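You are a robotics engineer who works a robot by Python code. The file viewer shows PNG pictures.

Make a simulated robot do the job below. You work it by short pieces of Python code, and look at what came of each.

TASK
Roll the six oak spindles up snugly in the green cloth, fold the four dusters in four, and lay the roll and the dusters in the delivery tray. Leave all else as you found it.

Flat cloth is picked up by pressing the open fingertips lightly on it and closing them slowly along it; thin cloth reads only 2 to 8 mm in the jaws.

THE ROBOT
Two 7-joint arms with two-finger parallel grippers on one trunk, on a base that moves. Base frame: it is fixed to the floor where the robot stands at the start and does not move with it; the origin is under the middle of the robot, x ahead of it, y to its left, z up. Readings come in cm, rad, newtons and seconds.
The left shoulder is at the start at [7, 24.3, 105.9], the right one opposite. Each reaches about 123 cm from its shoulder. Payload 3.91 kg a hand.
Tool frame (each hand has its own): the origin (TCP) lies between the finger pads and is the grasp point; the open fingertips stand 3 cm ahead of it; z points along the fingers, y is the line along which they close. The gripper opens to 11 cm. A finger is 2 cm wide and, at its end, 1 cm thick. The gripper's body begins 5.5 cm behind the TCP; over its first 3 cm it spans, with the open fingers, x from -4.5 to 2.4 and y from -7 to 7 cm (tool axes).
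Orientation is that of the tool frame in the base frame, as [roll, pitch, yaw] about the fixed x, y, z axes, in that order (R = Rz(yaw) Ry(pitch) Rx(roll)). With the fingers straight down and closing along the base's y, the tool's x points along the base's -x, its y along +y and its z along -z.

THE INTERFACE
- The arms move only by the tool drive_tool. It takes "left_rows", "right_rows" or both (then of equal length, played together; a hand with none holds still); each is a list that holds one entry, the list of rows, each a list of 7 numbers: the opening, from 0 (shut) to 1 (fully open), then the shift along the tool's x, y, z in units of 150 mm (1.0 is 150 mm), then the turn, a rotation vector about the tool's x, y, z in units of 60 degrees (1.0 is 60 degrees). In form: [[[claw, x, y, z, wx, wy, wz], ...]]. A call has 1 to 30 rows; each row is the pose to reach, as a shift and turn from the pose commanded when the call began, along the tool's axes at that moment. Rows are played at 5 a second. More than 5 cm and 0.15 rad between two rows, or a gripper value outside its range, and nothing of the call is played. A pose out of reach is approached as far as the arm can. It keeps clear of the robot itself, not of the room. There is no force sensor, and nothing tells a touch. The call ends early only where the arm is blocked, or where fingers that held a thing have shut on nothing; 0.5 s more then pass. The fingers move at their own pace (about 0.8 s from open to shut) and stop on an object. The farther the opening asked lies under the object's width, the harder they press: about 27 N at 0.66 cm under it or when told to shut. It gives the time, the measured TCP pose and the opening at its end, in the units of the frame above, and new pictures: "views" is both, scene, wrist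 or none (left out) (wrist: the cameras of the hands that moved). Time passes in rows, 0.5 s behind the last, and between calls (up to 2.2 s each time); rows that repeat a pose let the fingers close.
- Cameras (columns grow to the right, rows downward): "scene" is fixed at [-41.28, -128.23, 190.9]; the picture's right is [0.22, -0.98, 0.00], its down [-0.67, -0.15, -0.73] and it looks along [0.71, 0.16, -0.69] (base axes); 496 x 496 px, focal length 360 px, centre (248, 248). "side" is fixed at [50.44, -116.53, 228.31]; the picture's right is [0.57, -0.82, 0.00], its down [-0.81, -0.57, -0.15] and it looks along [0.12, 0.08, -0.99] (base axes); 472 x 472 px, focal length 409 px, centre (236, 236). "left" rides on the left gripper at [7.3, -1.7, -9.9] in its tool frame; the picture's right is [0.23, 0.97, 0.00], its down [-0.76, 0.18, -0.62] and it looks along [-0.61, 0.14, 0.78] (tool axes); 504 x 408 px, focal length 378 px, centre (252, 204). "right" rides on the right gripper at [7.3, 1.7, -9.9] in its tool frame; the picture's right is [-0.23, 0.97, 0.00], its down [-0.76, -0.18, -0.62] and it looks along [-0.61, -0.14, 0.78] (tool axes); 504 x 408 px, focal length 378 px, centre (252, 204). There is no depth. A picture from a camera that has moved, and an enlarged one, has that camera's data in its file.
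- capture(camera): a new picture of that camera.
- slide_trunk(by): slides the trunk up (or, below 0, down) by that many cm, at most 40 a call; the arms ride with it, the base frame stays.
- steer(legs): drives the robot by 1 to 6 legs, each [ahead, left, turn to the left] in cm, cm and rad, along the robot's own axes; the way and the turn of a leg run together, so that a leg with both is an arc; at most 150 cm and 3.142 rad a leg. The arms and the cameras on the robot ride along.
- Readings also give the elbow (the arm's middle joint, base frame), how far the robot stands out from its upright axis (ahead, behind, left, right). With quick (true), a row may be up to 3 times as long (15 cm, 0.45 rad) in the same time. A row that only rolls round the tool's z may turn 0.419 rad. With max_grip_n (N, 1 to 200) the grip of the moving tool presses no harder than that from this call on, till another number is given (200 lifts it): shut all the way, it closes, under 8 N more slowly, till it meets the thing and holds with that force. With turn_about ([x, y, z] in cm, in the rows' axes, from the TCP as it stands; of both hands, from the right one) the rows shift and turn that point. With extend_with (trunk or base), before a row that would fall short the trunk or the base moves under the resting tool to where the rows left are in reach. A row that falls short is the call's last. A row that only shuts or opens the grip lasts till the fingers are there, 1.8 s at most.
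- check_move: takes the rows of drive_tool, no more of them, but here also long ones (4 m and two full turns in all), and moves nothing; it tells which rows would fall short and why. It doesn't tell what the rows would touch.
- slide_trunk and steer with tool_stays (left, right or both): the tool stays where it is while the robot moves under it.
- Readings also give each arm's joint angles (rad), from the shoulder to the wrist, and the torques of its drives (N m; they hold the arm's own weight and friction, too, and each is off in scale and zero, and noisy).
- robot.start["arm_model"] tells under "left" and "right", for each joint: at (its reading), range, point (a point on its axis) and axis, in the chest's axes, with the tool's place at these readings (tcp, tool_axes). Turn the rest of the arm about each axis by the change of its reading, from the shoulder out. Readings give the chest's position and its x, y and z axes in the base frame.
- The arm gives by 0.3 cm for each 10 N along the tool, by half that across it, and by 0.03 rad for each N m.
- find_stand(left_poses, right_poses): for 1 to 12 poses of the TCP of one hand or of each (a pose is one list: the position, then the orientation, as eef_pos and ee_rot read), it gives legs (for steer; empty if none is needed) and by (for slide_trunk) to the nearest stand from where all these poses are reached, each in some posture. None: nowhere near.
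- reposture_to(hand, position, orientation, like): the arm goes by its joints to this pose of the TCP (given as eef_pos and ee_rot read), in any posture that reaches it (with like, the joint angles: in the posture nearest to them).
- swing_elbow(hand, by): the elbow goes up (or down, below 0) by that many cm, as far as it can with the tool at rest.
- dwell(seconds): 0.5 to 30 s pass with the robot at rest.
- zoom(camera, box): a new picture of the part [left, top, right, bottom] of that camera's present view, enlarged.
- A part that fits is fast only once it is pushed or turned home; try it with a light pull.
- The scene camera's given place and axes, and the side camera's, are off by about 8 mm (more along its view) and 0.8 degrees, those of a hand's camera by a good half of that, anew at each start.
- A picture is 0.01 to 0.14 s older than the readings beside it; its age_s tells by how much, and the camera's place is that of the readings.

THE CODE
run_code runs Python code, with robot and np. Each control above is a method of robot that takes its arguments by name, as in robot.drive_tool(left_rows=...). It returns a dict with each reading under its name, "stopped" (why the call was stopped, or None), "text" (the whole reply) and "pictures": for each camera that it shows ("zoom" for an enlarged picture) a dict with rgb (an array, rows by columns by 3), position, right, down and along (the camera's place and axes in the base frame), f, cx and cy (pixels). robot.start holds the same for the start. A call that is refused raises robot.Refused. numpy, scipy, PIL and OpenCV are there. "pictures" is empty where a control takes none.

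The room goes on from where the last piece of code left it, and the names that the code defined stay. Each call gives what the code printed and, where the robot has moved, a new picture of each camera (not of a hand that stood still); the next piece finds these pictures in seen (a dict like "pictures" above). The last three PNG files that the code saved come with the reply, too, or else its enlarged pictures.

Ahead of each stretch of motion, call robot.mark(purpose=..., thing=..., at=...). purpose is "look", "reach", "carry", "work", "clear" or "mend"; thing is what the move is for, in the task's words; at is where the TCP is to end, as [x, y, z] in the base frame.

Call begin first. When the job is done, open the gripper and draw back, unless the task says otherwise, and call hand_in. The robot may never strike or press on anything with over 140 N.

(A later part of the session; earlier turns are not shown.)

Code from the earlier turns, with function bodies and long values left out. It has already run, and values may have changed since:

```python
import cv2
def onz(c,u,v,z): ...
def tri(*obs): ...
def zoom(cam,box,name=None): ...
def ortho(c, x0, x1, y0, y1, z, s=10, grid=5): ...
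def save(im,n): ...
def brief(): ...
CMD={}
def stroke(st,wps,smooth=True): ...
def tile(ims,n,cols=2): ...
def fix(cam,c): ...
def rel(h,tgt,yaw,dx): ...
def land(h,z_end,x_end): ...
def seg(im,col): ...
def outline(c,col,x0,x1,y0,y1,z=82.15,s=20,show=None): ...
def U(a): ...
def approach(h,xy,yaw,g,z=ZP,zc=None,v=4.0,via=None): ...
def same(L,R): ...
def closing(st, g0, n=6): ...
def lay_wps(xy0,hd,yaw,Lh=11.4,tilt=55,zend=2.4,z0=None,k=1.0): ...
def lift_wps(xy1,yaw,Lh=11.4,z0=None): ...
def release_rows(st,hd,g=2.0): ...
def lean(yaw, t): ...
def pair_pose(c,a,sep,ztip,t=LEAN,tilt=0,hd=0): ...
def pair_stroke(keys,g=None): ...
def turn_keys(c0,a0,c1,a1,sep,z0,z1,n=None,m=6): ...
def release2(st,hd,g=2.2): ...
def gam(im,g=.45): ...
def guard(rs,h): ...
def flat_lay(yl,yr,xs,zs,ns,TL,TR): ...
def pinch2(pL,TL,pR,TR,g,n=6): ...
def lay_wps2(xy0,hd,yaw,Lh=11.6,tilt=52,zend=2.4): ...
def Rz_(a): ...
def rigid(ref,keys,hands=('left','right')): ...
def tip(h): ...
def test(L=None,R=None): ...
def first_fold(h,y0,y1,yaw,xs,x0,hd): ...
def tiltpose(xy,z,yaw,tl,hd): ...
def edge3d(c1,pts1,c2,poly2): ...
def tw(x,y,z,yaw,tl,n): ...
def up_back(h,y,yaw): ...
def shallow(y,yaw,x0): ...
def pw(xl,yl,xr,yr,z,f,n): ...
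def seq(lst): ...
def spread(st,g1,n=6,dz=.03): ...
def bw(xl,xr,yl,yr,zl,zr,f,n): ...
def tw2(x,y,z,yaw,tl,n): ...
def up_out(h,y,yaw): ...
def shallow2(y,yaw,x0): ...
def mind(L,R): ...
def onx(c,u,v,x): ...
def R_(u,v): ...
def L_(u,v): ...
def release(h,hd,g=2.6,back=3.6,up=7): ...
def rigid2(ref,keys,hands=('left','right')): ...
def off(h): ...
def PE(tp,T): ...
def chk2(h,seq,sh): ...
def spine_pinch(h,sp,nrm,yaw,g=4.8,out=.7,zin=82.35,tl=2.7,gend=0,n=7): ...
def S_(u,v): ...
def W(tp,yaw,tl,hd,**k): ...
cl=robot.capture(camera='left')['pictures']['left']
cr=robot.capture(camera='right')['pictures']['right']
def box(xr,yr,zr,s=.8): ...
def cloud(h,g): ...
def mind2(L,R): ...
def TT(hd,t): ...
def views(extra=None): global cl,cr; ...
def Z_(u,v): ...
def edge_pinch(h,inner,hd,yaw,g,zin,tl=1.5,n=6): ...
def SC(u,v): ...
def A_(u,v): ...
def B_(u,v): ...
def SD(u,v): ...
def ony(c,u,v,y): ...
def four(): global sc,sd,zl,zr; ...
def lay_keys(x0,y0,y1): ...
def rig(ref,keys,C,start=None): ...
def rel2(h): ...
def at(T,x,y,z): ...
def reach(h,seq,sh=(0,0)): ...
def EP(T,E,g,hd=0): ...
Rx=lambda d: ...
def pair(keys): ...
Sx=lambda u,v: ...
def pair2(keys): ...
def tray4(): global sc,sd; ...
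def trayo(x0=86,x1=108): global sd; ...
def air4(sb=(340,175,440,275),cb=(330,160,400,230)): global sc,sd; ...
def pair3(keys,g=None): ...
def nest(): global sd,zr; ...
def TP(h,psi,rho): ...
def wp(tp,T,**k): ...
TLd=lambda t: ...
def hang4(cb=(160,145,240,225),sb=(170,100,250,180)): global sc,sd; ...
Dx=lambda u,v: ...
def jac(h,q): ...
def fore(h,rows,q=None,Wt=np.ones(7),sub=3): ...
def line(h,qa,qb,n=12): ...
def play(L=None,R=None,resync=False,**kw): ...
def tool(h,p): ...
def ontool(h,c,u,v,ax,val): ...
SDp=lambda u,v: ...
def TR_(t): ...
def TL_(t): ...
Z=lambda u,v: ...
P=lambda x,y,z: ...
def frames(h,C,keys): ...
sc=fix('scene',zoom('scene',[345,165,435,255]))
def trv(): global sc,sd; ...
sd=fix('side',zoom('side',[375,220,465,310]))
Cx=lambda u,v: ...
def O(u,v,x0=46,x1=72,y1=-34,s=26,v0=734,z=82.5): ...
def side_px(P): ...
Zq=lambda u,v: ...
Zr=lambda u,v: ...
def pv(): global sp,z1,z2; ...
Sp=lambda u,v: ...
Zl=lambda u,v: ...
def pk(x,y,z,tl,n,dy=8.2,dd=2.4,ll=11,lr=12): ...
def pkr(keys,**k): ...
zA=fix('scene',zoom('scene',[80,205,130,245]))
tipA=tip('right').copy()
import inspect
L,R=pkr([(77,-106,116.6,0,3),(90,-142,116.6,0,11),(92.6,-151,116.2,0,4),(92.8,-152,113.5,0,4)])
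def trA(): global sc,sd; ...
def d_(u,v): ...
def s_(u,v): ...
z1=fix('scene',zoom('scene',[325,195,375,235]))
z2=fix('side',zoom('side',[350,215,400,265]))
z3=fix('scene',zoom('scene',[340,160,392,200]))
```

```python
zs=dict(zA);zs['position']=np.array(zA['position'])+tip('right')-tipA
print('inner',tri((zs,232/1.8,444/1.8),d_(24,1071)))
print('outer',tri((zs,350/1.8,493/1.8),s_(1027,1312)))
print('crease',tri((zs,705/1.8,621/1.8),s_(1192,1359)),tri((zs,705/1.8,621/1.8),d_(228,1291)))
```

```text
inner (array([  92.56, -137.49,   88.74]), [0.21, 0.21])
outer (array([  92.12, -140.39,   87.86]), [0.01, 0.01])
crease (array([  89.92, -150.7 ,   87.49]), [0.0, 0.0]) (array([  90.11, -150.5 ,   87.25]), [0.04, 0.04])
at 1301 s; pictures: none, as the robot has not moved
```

```python
def pk2(x,y,z,tl,rl,n,dy=8.2,dd=2.4,ll=11,lr=12,yw=0):
    M=Rz_(yw)@TT(180,tl)@TT(90,rl);r=np.array([x,y,z],float)
    return wp(r+M@np.array([0,dy,-dd]),M@lean(90,ll),n=n),wp(r,M@lean(-90,lr),n=n)
def pkr2(keys,**k):
    W_=[pk2(*q,**k) for q in keys]
    return stroke(CMD['left'],[w[0] for w in W_]),stroke(CMD['right'],[w[1] for w in W_])
print(TT(90,6)@np.array([0,8.2,-2.4]))
L,R=pkr2([(94.6,-152.4,111.6,0,6,4),(96,-152.4,109.3,0,6,3),(98.2,-152.4,107.2,2,6,3),(101,-152.4,104,6,6,4)])
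print(mind2(L,R));test(L,R)
```

```text
[-0.    7.9  -3.24]
(2.05, 2, [-5.5, 3.5, -9.9], [-5.5, -3.5, -7.5])
left 16 rows; max step 1.07 0.026
right 16 rows; max step 1.03 0.026
every row is in reach
at 1301 s; pictures: scene, side
```

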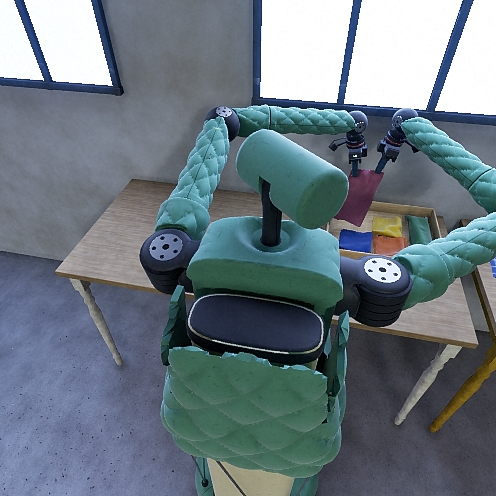

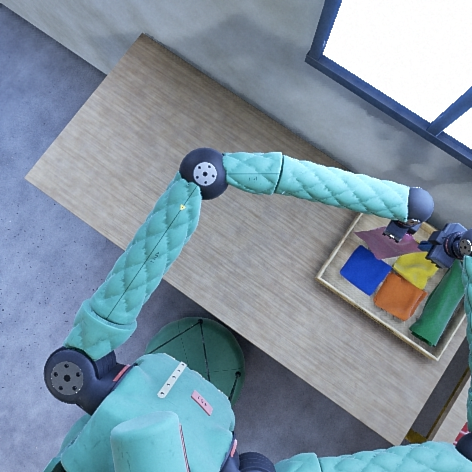

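```python
robot.mark(purpose='work',thing='pink duster',at=[100.7,-152.7,107])
play(L=L,R=R);trA()
```

```text
left at [ 101.06 -143.64  103.61] err [ 0.02 -0.02 -0.02] rot err [0.004, 0.001, 0.002] gap 0.29 elbow [69.2, -97.3, 131.0] t 1304.6
right at [ 100.6  -152.75  107.02] err [-0.09 -0.04  0.05] rot err [0.004, 0.001, 0.003] gap 0.26 elbow [55.4, -181.7, 123.7] t 1304.6
at 1305 s; pictures: scene, right, left, side, b.png
```

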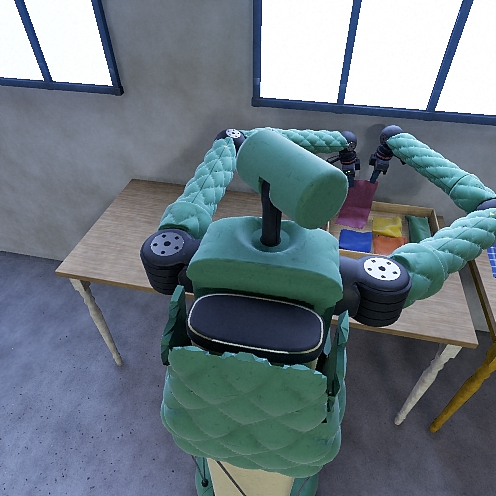

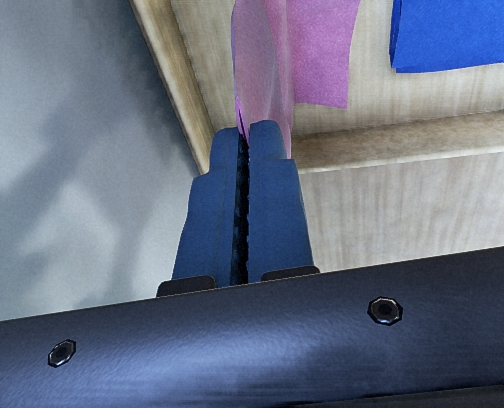

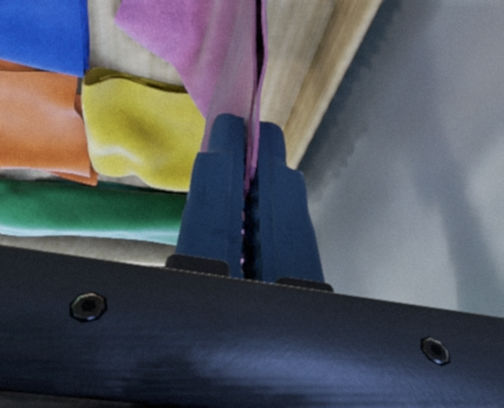

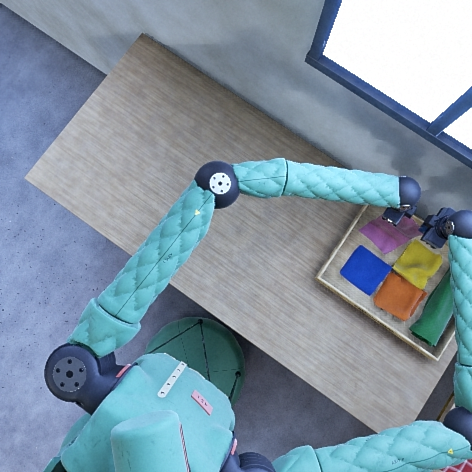

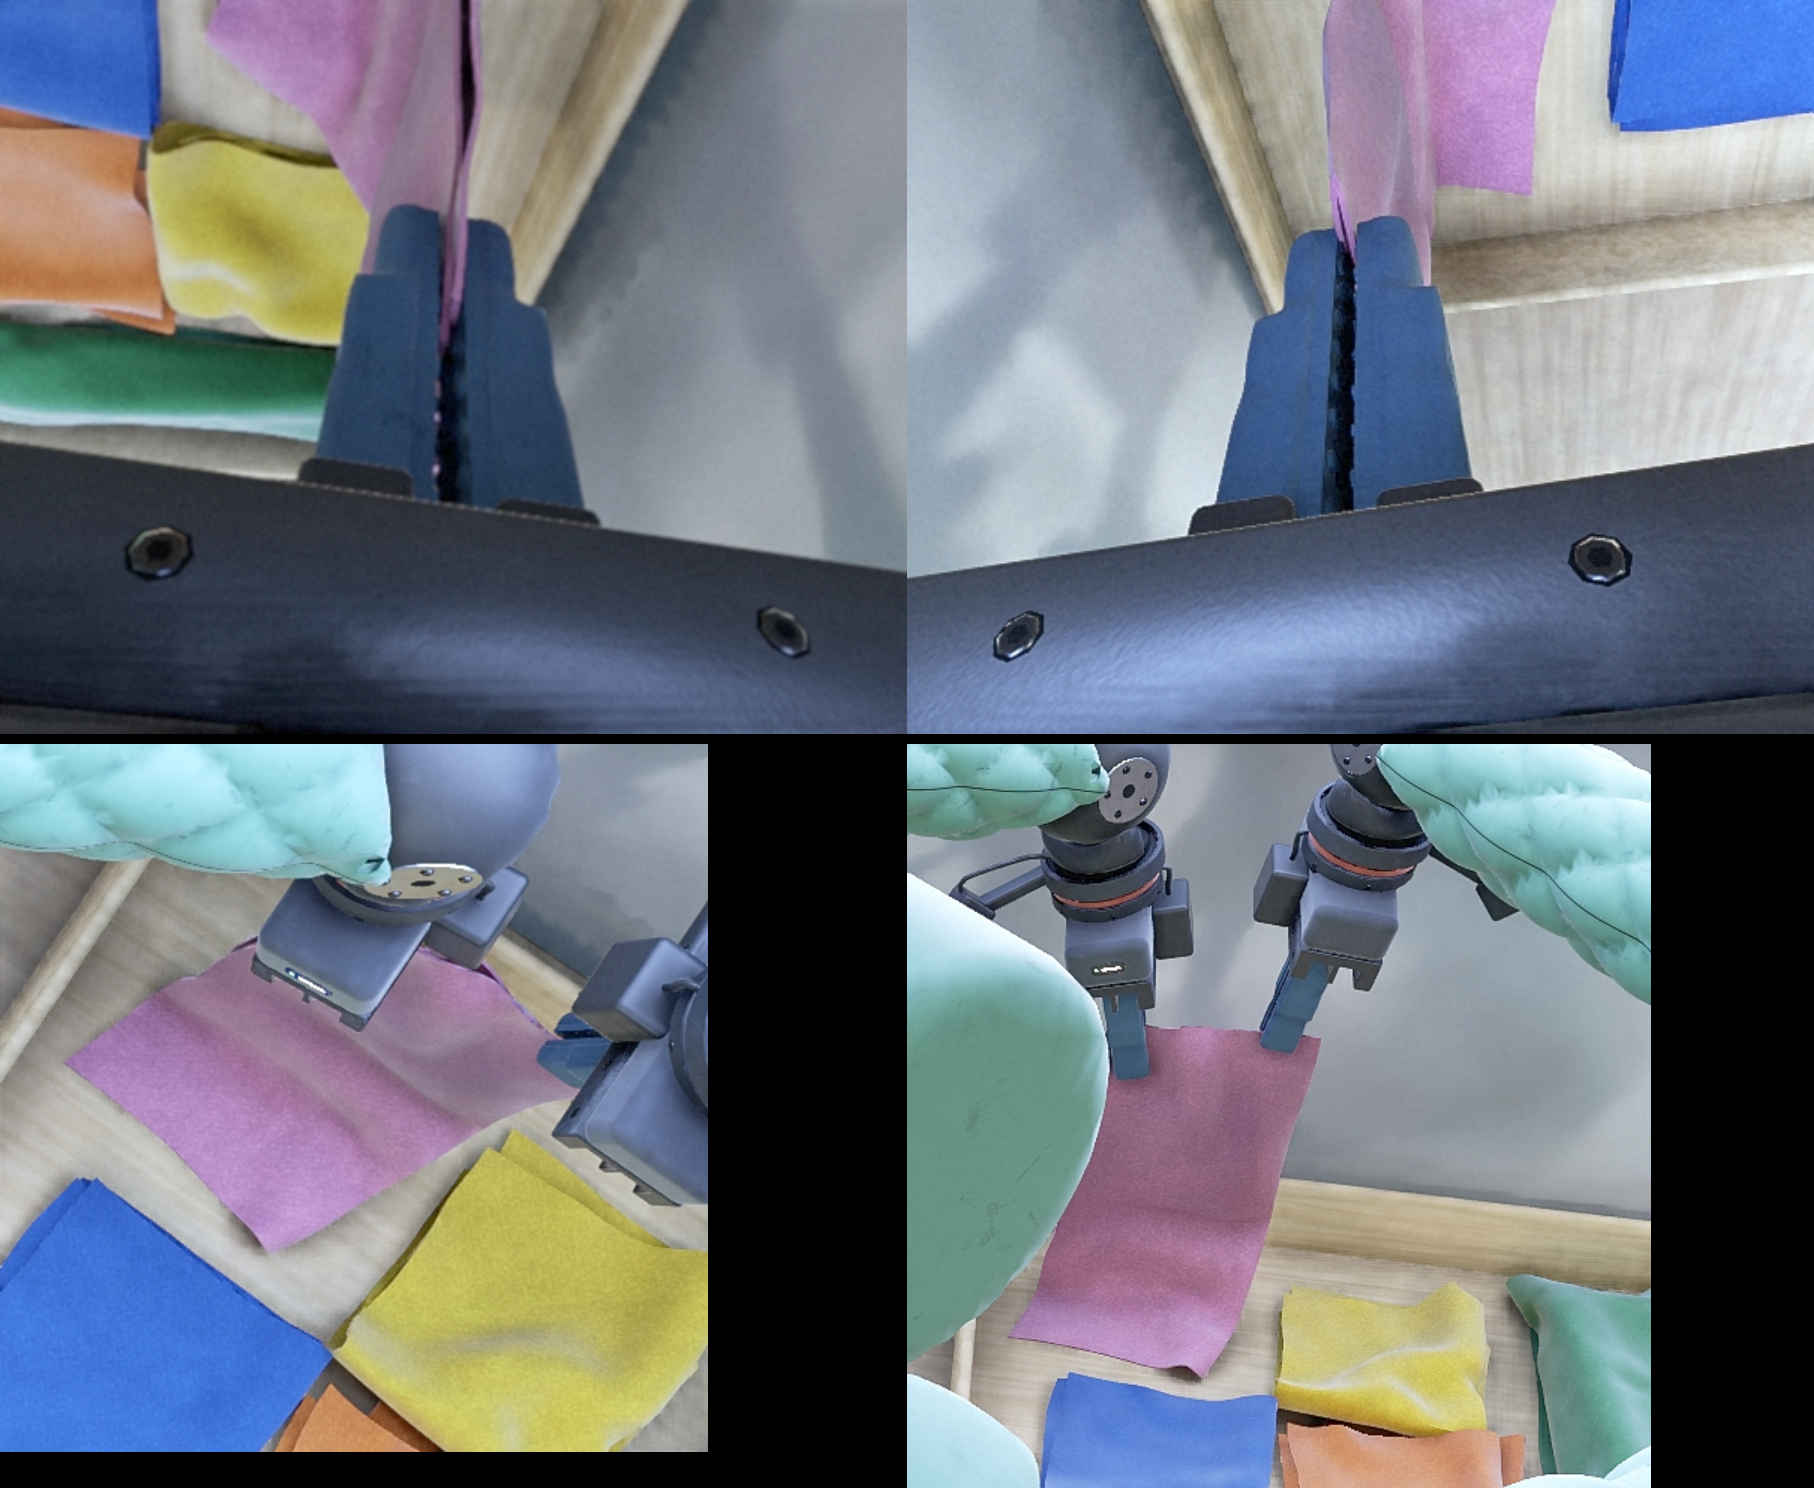

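```python
print('open',tri(d_(64,1062),s_(1008,1336)),onz(*d_(64,1062),83.3).round(1),onz(cr,(1532-907)/1.8,195/1.8,83.3).round(1))
print('crease',tri(d_(269,1252),s_(1203,1378)),onz(*d_(269,1252),83.5).round(1),onz(cl,206/1.8,42/1.8,83.5).round(1))
z1=fix('scene',zoom('scene',[330,200,375,235]));z2=fix('side',zoom('side',[355,212,402,259]))
tile([gam(cv2.resize(i['rgb'],None,fx=1.8,fy=1.8),.7) for i in (z1,z2)],'b.png')
```

```text
open (array([  95.99, -139.83,   82.67]), [0.03, 0.03]) [  95.8 -139.7   83.3] [  96.  -140.3   83.3]
crease (array([  93.88, -152.24,   82.9 ]), [0.13, 0.13]) [  93.7 -152.    83.5] [  93.1 -151.5   83.5]
at 1305 s; pictures: b.png
```

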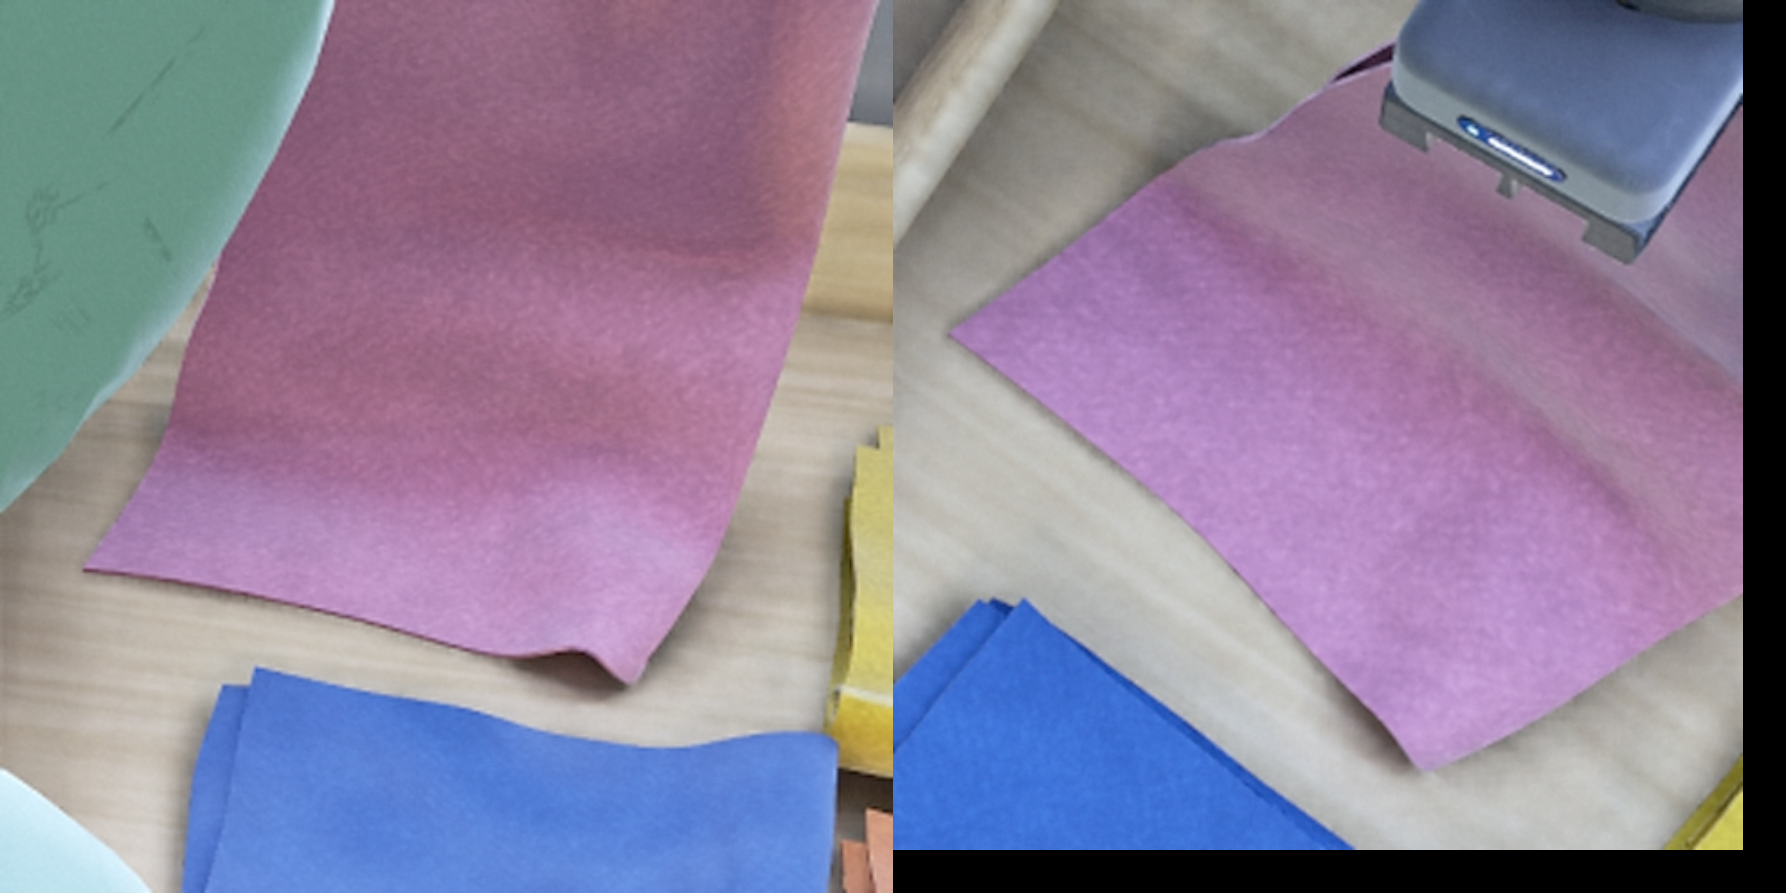

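```python
F=82.9
def pkr3(keys,**k):
    W_=[pk2(*q[:6],yw=q[6],**k) for q in keys]
    return stroke(CMD['left'],[w[0] for w in W_]),stroke(CMD['right'],[w[1] for w in W_])
L,R=pkr3([(104.0,-152.4,F+17.6,12,5,3,-3),(105.8,-152.2,F+14.2,20,3,3,-6),(104.6,-151.8,F+12.1,26,2,2.5,-8),(101.3,-151.0,F+10.2,32,0,3.5,-10)])
print(mind2(L,R));test(L,R)
for h,r in(('left',L),('right',R)):
    o=fore(h,r);print(h,min(x[1][2] for x in o),min(abs(x[0][5]) for x in o),o[-1][1].round(1),o[-1][0].round(2))
```

```text
(2.06, 10, [-5.5, -1.9, -9.9], [-5.5, 1.9, -7.5])
left 14 rows; max step 1.61 0.05
right 14 rows; max step 1.48 0.05
every row is in reach
left 126.73134735904124 0.703462901821176 [ 69.9 -97.5 129. ] [ 1.64  0.02 -2.05  1.22  1.32 -0.7  -0.38]
right 116.93006178475291 0.9855724451692202 [  51.  -185.3  116.9] [ 1.27  0.93 -1.44  1.68  1.01 -0.99 -0.56]
at 1305 s; pictures: scene, side
```

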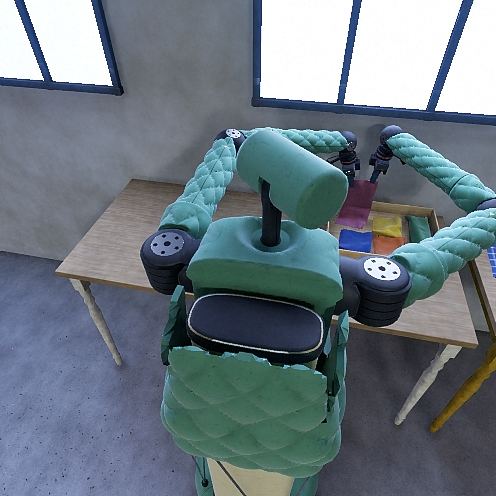

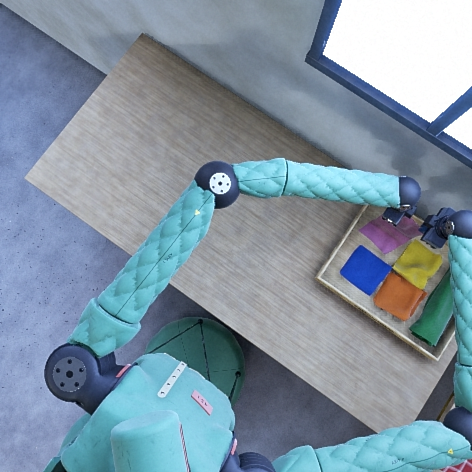

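```python
robot.mark(purpose='work',thing='pink duster',at=[99.7,-151.3,F+12.7])
play(L=L,R=R);trA()
```

```text
left at [ 102.6  -142.3    93.55] err [ 0.06  0.01 -0.01] rot err [0.001, -0.001, 0.001] gap 0.29 elbow [69.3, -96.9, 130.39] t 1308.1
right at [  99.69 -151.38   95.6 ] err [ 0.03 -0.04  0.01] rot err [0.005, -0.001, 0.003] gap 0.23 elbow [50.2, -185.6, 117.9] t 1308.1
at 1308 s; pictures: scene, right, left, side, b.png
```

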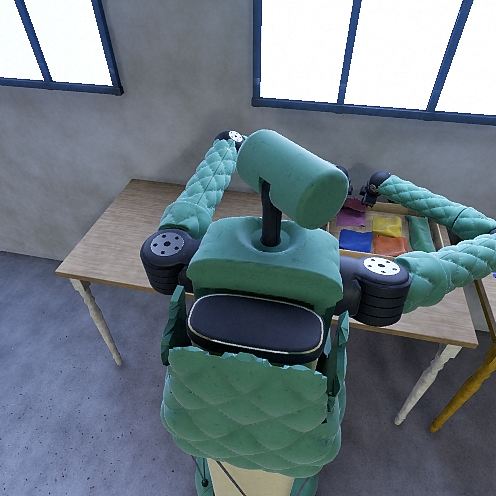

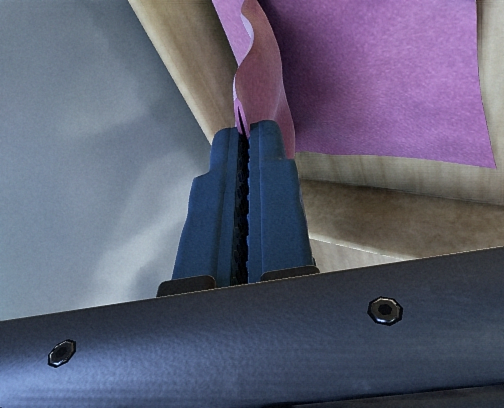

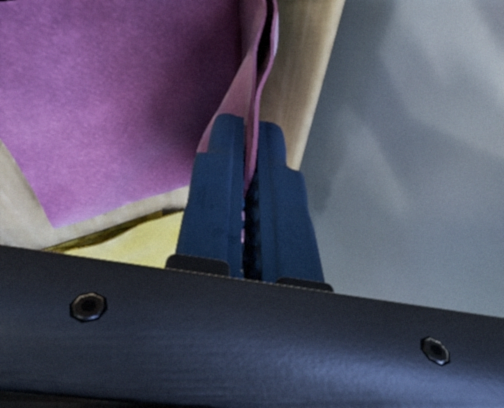

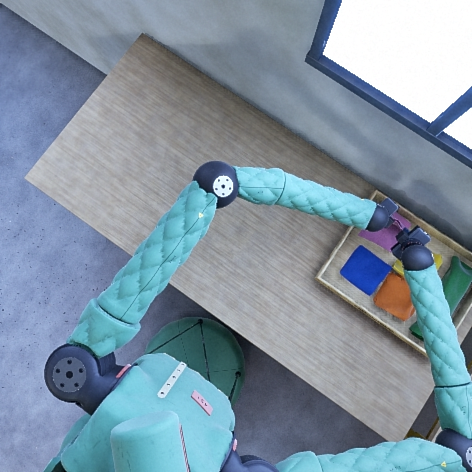

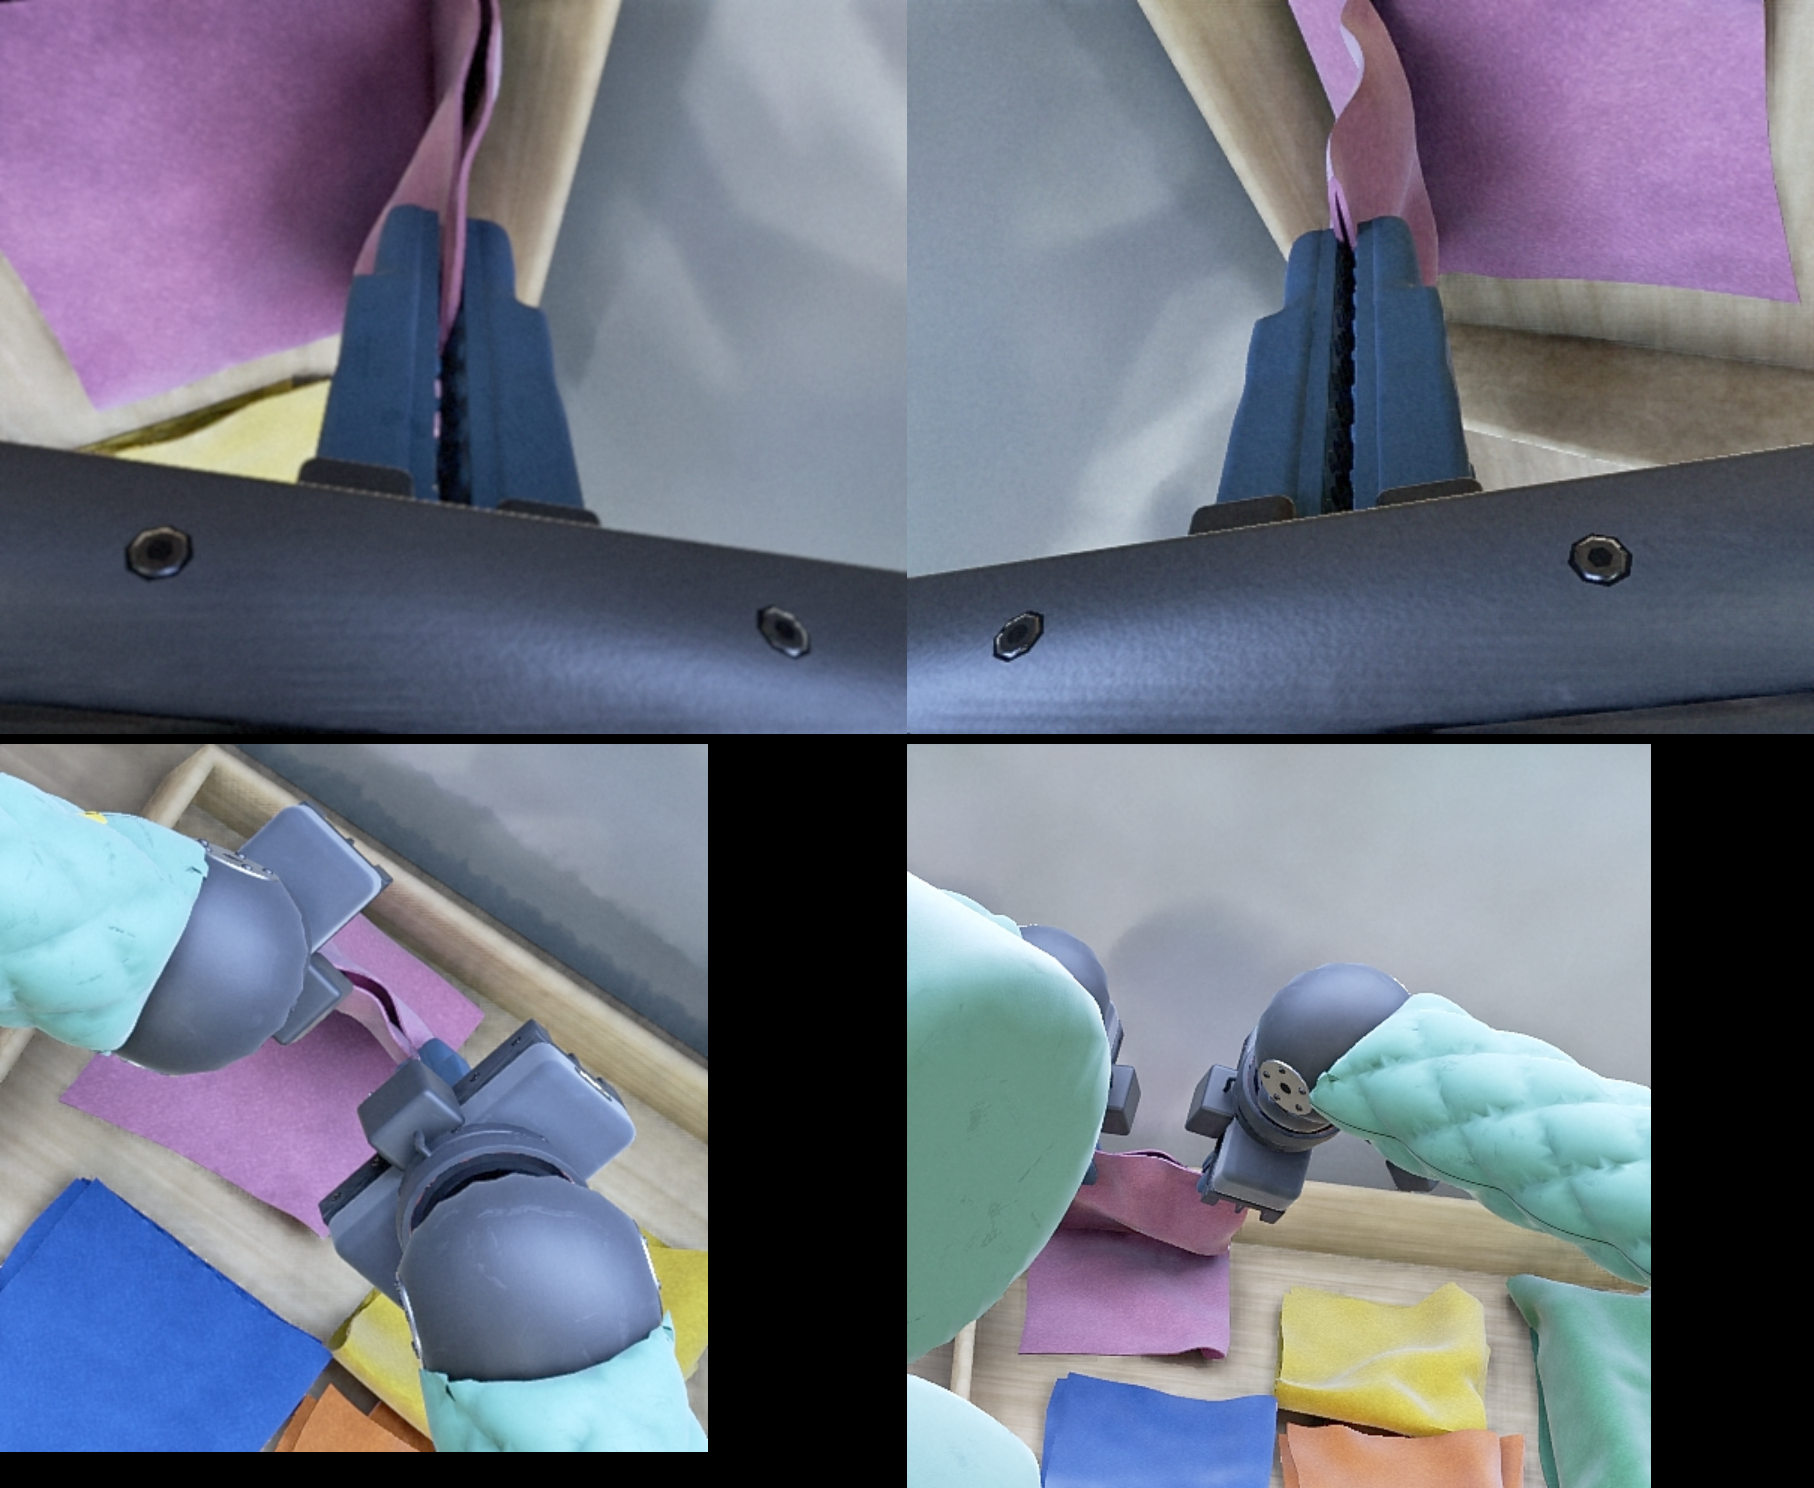

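```python
print('open',tri(d_(59,1101),s_(1019,1352)),onz(*d_(59,1101),83.3).round(1),onz(cr,(1800-907)/1.8,302/1.8,83.3).round(1))
print('crease',tri((cl,97/1.8,410/1.8),s_(1226,1358)),onz(*s_(1226,1358),83.3).round(1),onz(cl,97/1.8,410/1.8,83.5).round(1))
print('spine',onz(*d_(485,1017),84.5).round(1),onz(*d_(360,915),84.5).round(1))
print('open edge',onz(cr,(1440-907)/1.8,273/1.8,83.3).round(1),'crease edge',onz(cl,340/1.8,335/1.8,83.5).round(1))
z1=fix('scene',zoom('scene',[335,195,380,235]));z2=fix('side',zoom('side',[380,200,422,242]))
tile([gam(cv2.resize(i['rgb'],None,fx=1.8,fy=1.8),.7) for i in (z1,z2)],'b.png')
```

```text
open (array([  94.28, -140.59,   82.81]), [0.02, 0.02]) [  94.1 -140.5   83.3] [  94.2 -141.2   83.3]
crease (array([  95.  , -153.52,   83.71]), [0.21, 0.21]) [  95.8 -153.8   83.3] [  94.9 -153.5   83.5]
spine [ 108.2 -154.1   84.5] [ 108.9 -147.    84.5]
open edge [ 107.4 -141.2   83.3] crease edge [ 103.9 -154.3   83.5]
at 1308 s; pictures: b.png
```

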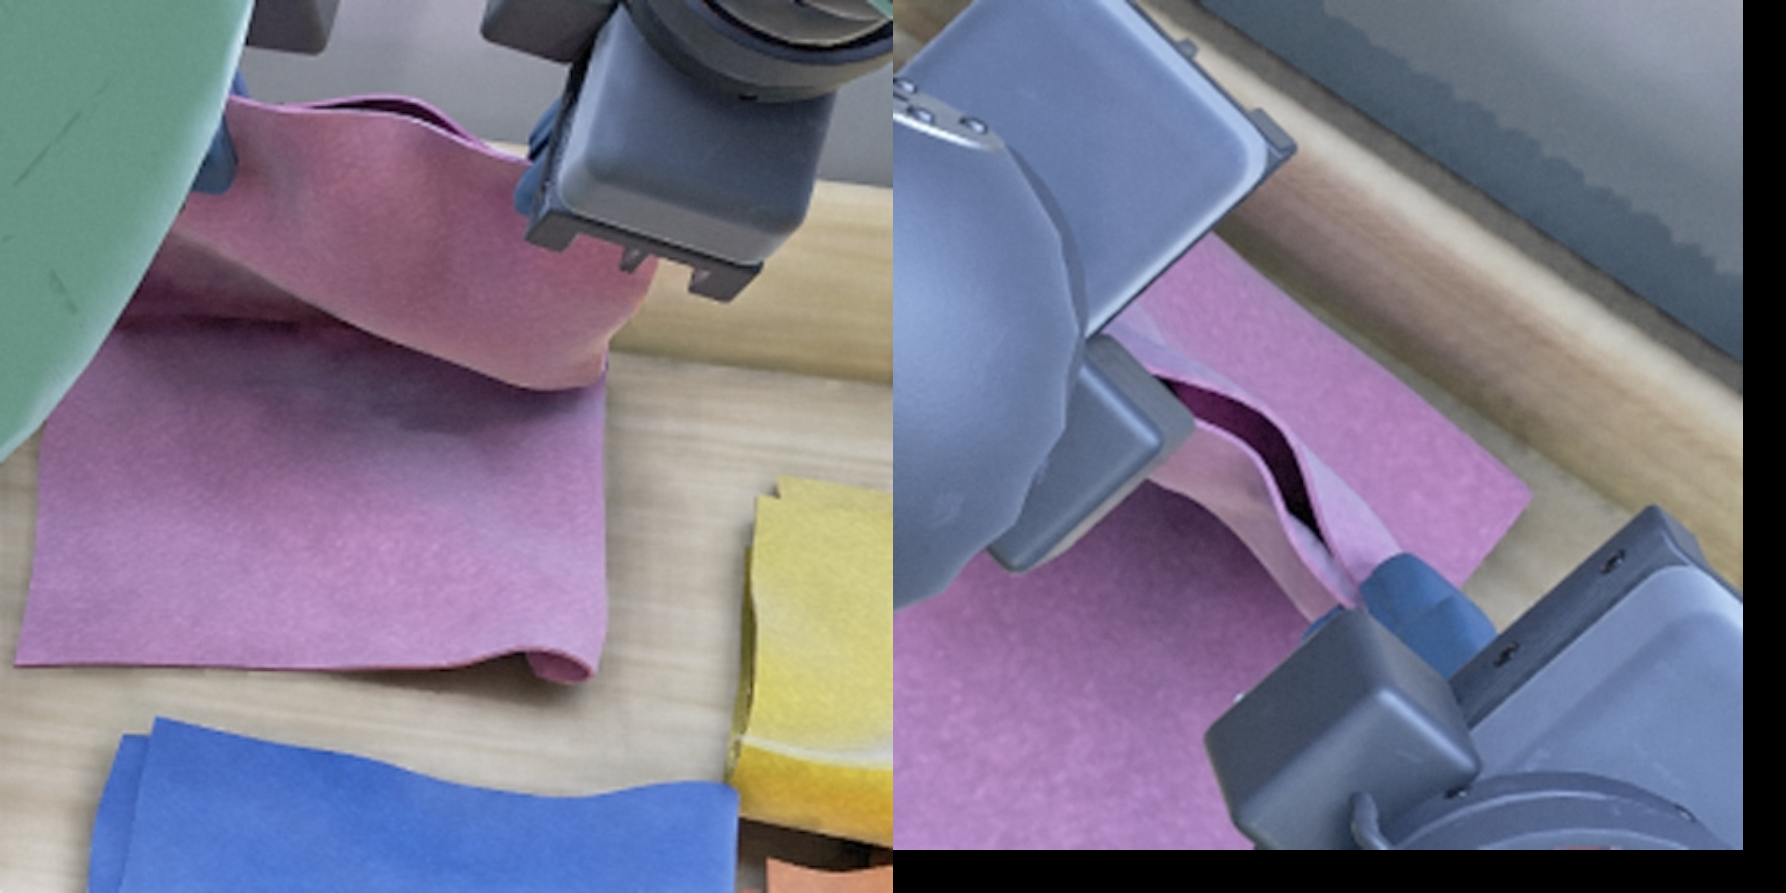

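```python
z1=fix('scene',zoom('scene',[348,216,368,232]));z2=fix('scene',zoom('scene',[334,214,354,230]))
z3=zoom('right',[290,0,504,180]);z4=zoom('left',[0,0,260,260])
def enh(a):
    l=cv2.cvtColor(a,cv2.COLOR_RGB2LAB);l[...,0]=cv2.createCLAHE(3,(3,3)).apply(cv2.GaussianBlur(l[...,0],(0,0),1.2));return cv2.cvtColor(l,cv2.COLOR_LAB2RGB)
tile([enh(cv2.resize(i['rgb'],None,fx=1.7,fy=1.7)) for i in (z2,z1,z4,z3)],'b.png')
```

```text
at 1308 s; pictures: b.png
```

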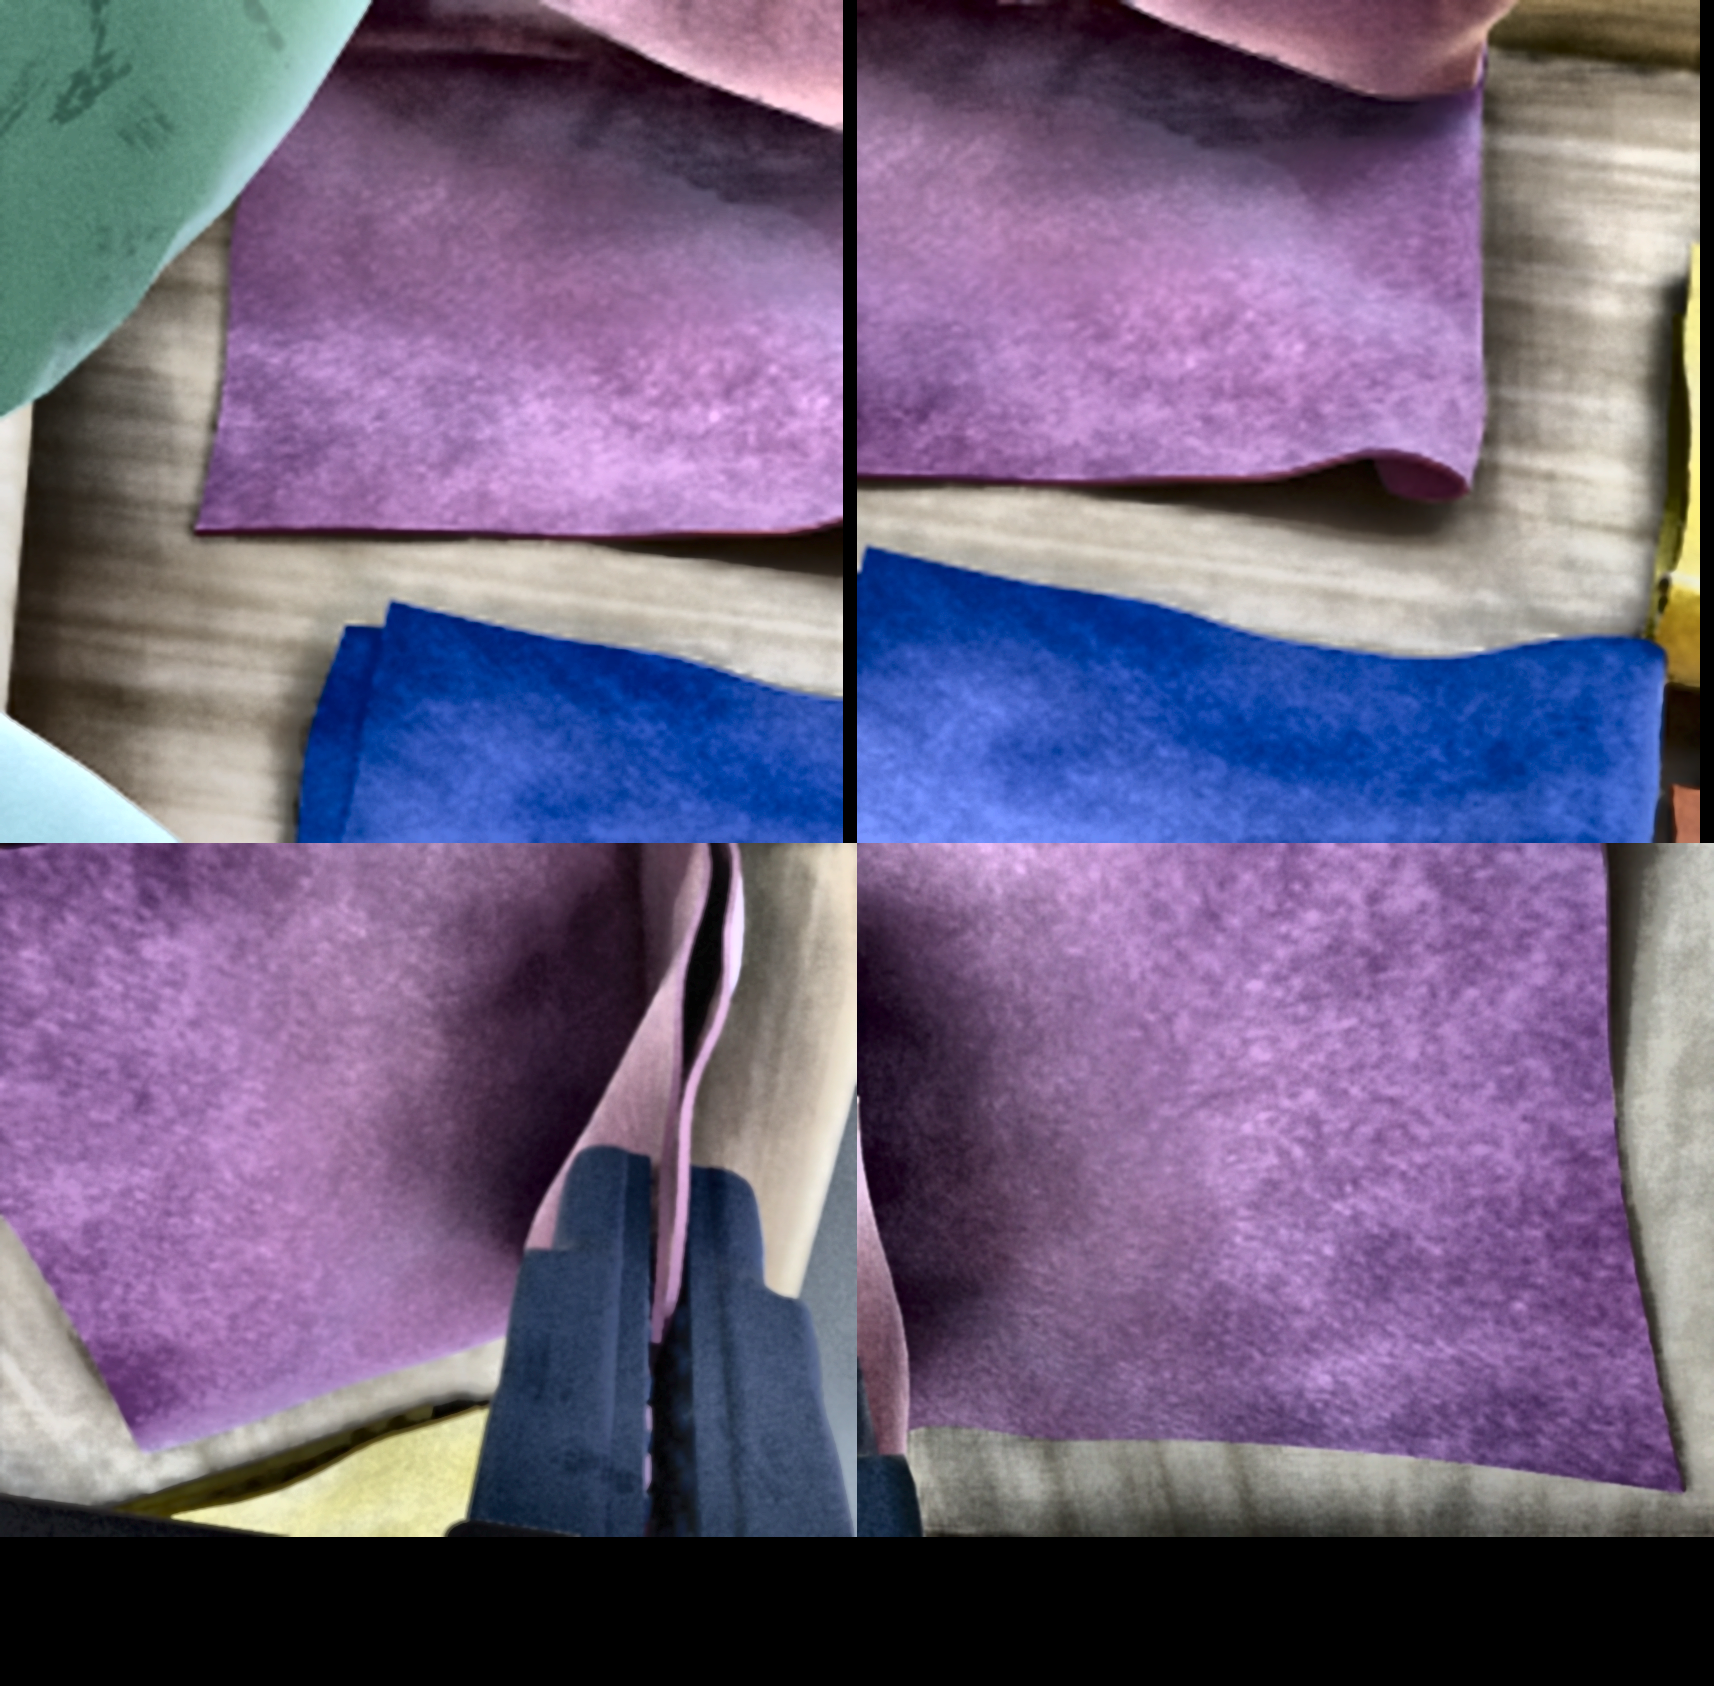

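```python
zl=zoom('left',[0,0,250,250]);zr=zoom('right',[270,0,504,190])
zsd=fix('side',zoom('side',[355,215,397,257]));zsc=fix('scene',zoom('scene',[334,208,368,232]))
def hp(im,a=.8,b=7):
    g=im[...,0].astype('f4')+im[...,2];g=np.log(g+10)
    return cv2.GaussianBlur(g,(0,0),a)-cv2.GaussianBlur(g,(0,0),b)
def ncc(a,b,s):
    f=lambda x:cv2.GaussianBlur(x,(0,0),s)
    return f(a*b)/np.sqrt(f(a*a)*f(b*b)+1e-12)
X0,X1,Y0,Y1=92,108,-156,-138;s=30
oo=[ortho(c,X0,X1,Y0,Y1,83.8,s,0) for c in (zl,zr,zsd,zsc)]
tile([gam(o,.7) for o in oo],'a.png')
tile([np.repeat(np.clip(128+hp(o,1.5,10)*2500,0,255).astype('u1')[...,None],3,2) for o in oo],'b.png')
```

```text
at 1308 s; pictures: a.png, b.png
```

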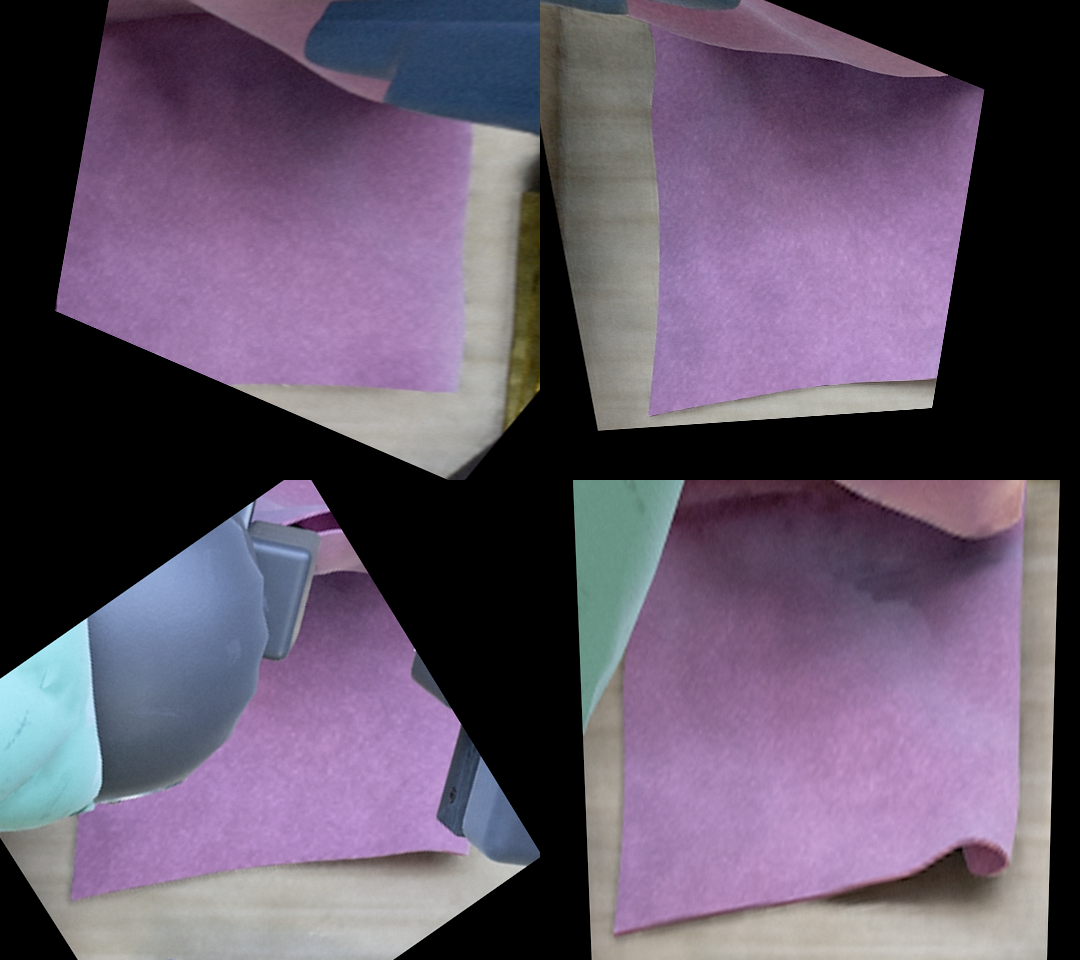

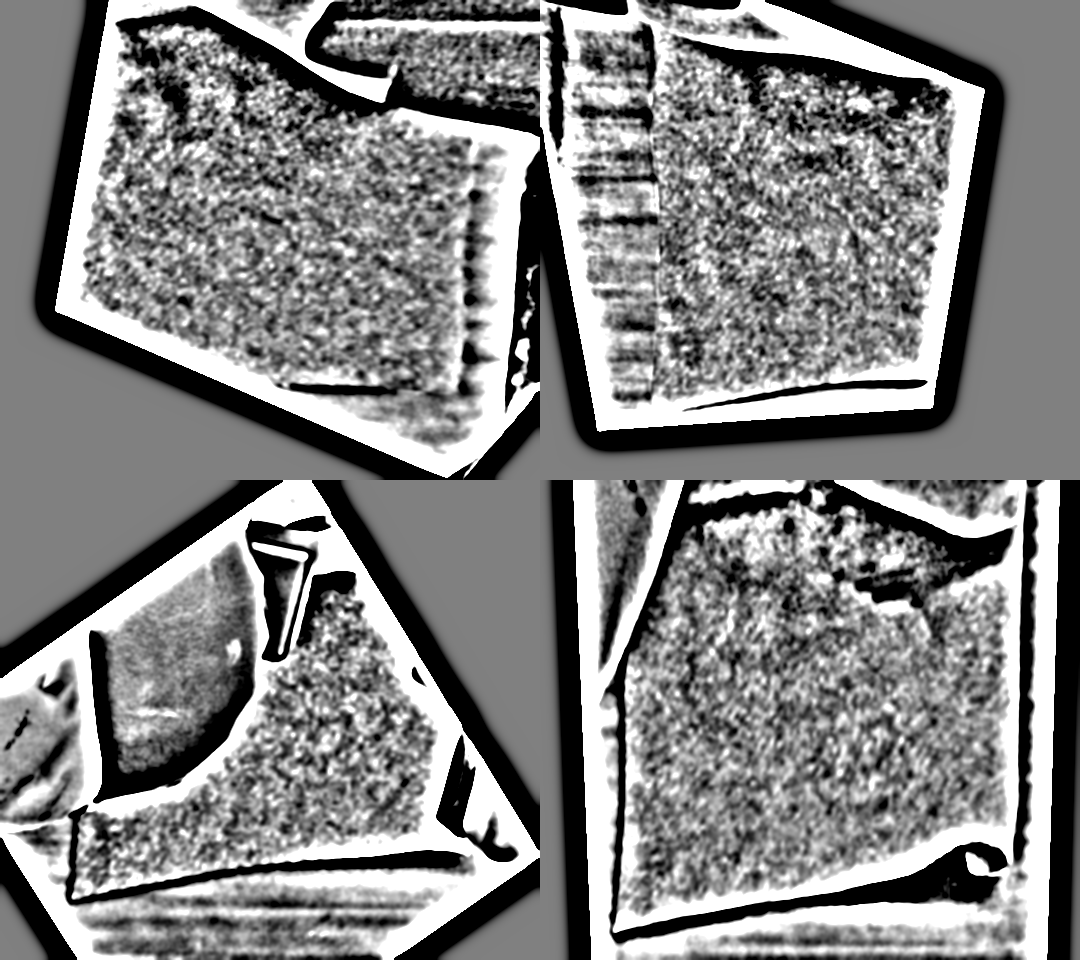

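```python
def hpm(c,z,dx=0,dy=0,s=30):
    o=ortho(c,X0+dx,X1+dx,Y0+dy,Y1+dy,z,s,0)[:int((X1-X0)*s)-1,:int((Y1-Y0)*s)-1].astype('f4')
    m=((o[...,0]>o[...,1]*1.2)&(o[...,2]>o[...,1]*1.15)&(o[...,0]>30)).astype('u1');m=cv2.erode(m,np.ones((7,7),'u1')).astype('f4')
    g=np.log(o.sum(2)+10);G=lambda x,k:cv2.GaussianBlur(x*m,(0,0),k)/(cv2.GaussianBlur(m,(0,0),k)+1e-4)
    d=(G(g,1.3)-G(g,6))*m;d=d/(np.sqrt(G(d*d,12))+1e-4)
    return np.clip(d,-3,3)*m,m
zs_=np.arange(82.8,86.01,.05)
def sweep(c1,c2,dxs,dy=0,sg=14):
    A=[hpm(c1,z) for z in zs_];best=None
    for dx in dxs:
        V=[]
        for (a,m1),z in zip(A,zs_):
            b,m2=hpm(c2,z,dx,dy);V.append(cv2.GaussianBlur(a*b,(0,0),sg))
        V=np.array(V);sc_=V.max(0)[150:350,180:380].mean();print(round(dx,2),round(float(sc_),3),end=' | ')
        if best is None: best=V
        else: best=np.maximum(best,V)
    return best
V=sweep(zl,zr,np.arange(-.5,.51,.1))
Zm=zs_[V.argmax(0)];Cm=V.max(0)
def hm(Zm,Cm,th=.3):
    im=cv2.applyColorMap(np.clip((Zm-82.8)/3.2*255,0,255).astype('u1'),cv2.COLORMAP_TURBO)[...,::-1].copy();im[Cm<th]=0;return cv2.resize(im,None,fx=1.6,fy=1.6)
save(hm(Zm,Cm),'b.png')
print();print('      y',np.arange(-141,-154,-1))
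for x in np.arange(104,94,-1):
    r=int((X1-x)*30);print(x,' '.join(f'{Zm[r,int((Y1-y)*30)]-F:5.2f}' if Cm[r,int((Y1-y)*30)]>.3 else '  .  ' for y in np.arange(-141,-154,-1)))
```

```text
-0.5 0.187 | -0.4 0.183 | -0.3 0.188 | -0.2 0.18 | -0.1 0.181 | -0.0 0.177 | 0.1 0.176 | 0.2 0.189 | 0.3 0.189 | 0.4 0.197 | 0.5 0.277 | 
      y [-141 -142 -143 -144 -145 -146 -147 -148 -149 -150 -151 -152 -153]
104   .     .     .     .     .    0.40  0.40  0.40   .     .     .     .     .  
103   .     .     .     .    0.30  0.40  0.45  0.50   .     .    0.30   .     .  
102   .     .   -0.10 -0.05   .    0.35  0.45  0.60  0.60  0.45  0.45  0.50   .  
101   .     .     .     .     .    2.05   .    0.60  0.65   .    0.55   .     .  
100   .     .     .     .     .     .    1.50  0.45  0.65  0.70  0.70   .     .  
99   .     .    0.25   .     .     .   -0.05   .     .     .    0.75   .     .  
98   .     .     .     .     .     .     .     .    0.10   .    0.70   .     .  
97   .     .     .     .     .     .     .     .     .     .     .     .     .  
96   .     .     .     .     .     .     .     .   -0.05   .     .     .     .  
95   .     .     .     .     .     .     .     .     .     .     .     .     .
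at 1308 s; pictures: b.png
```

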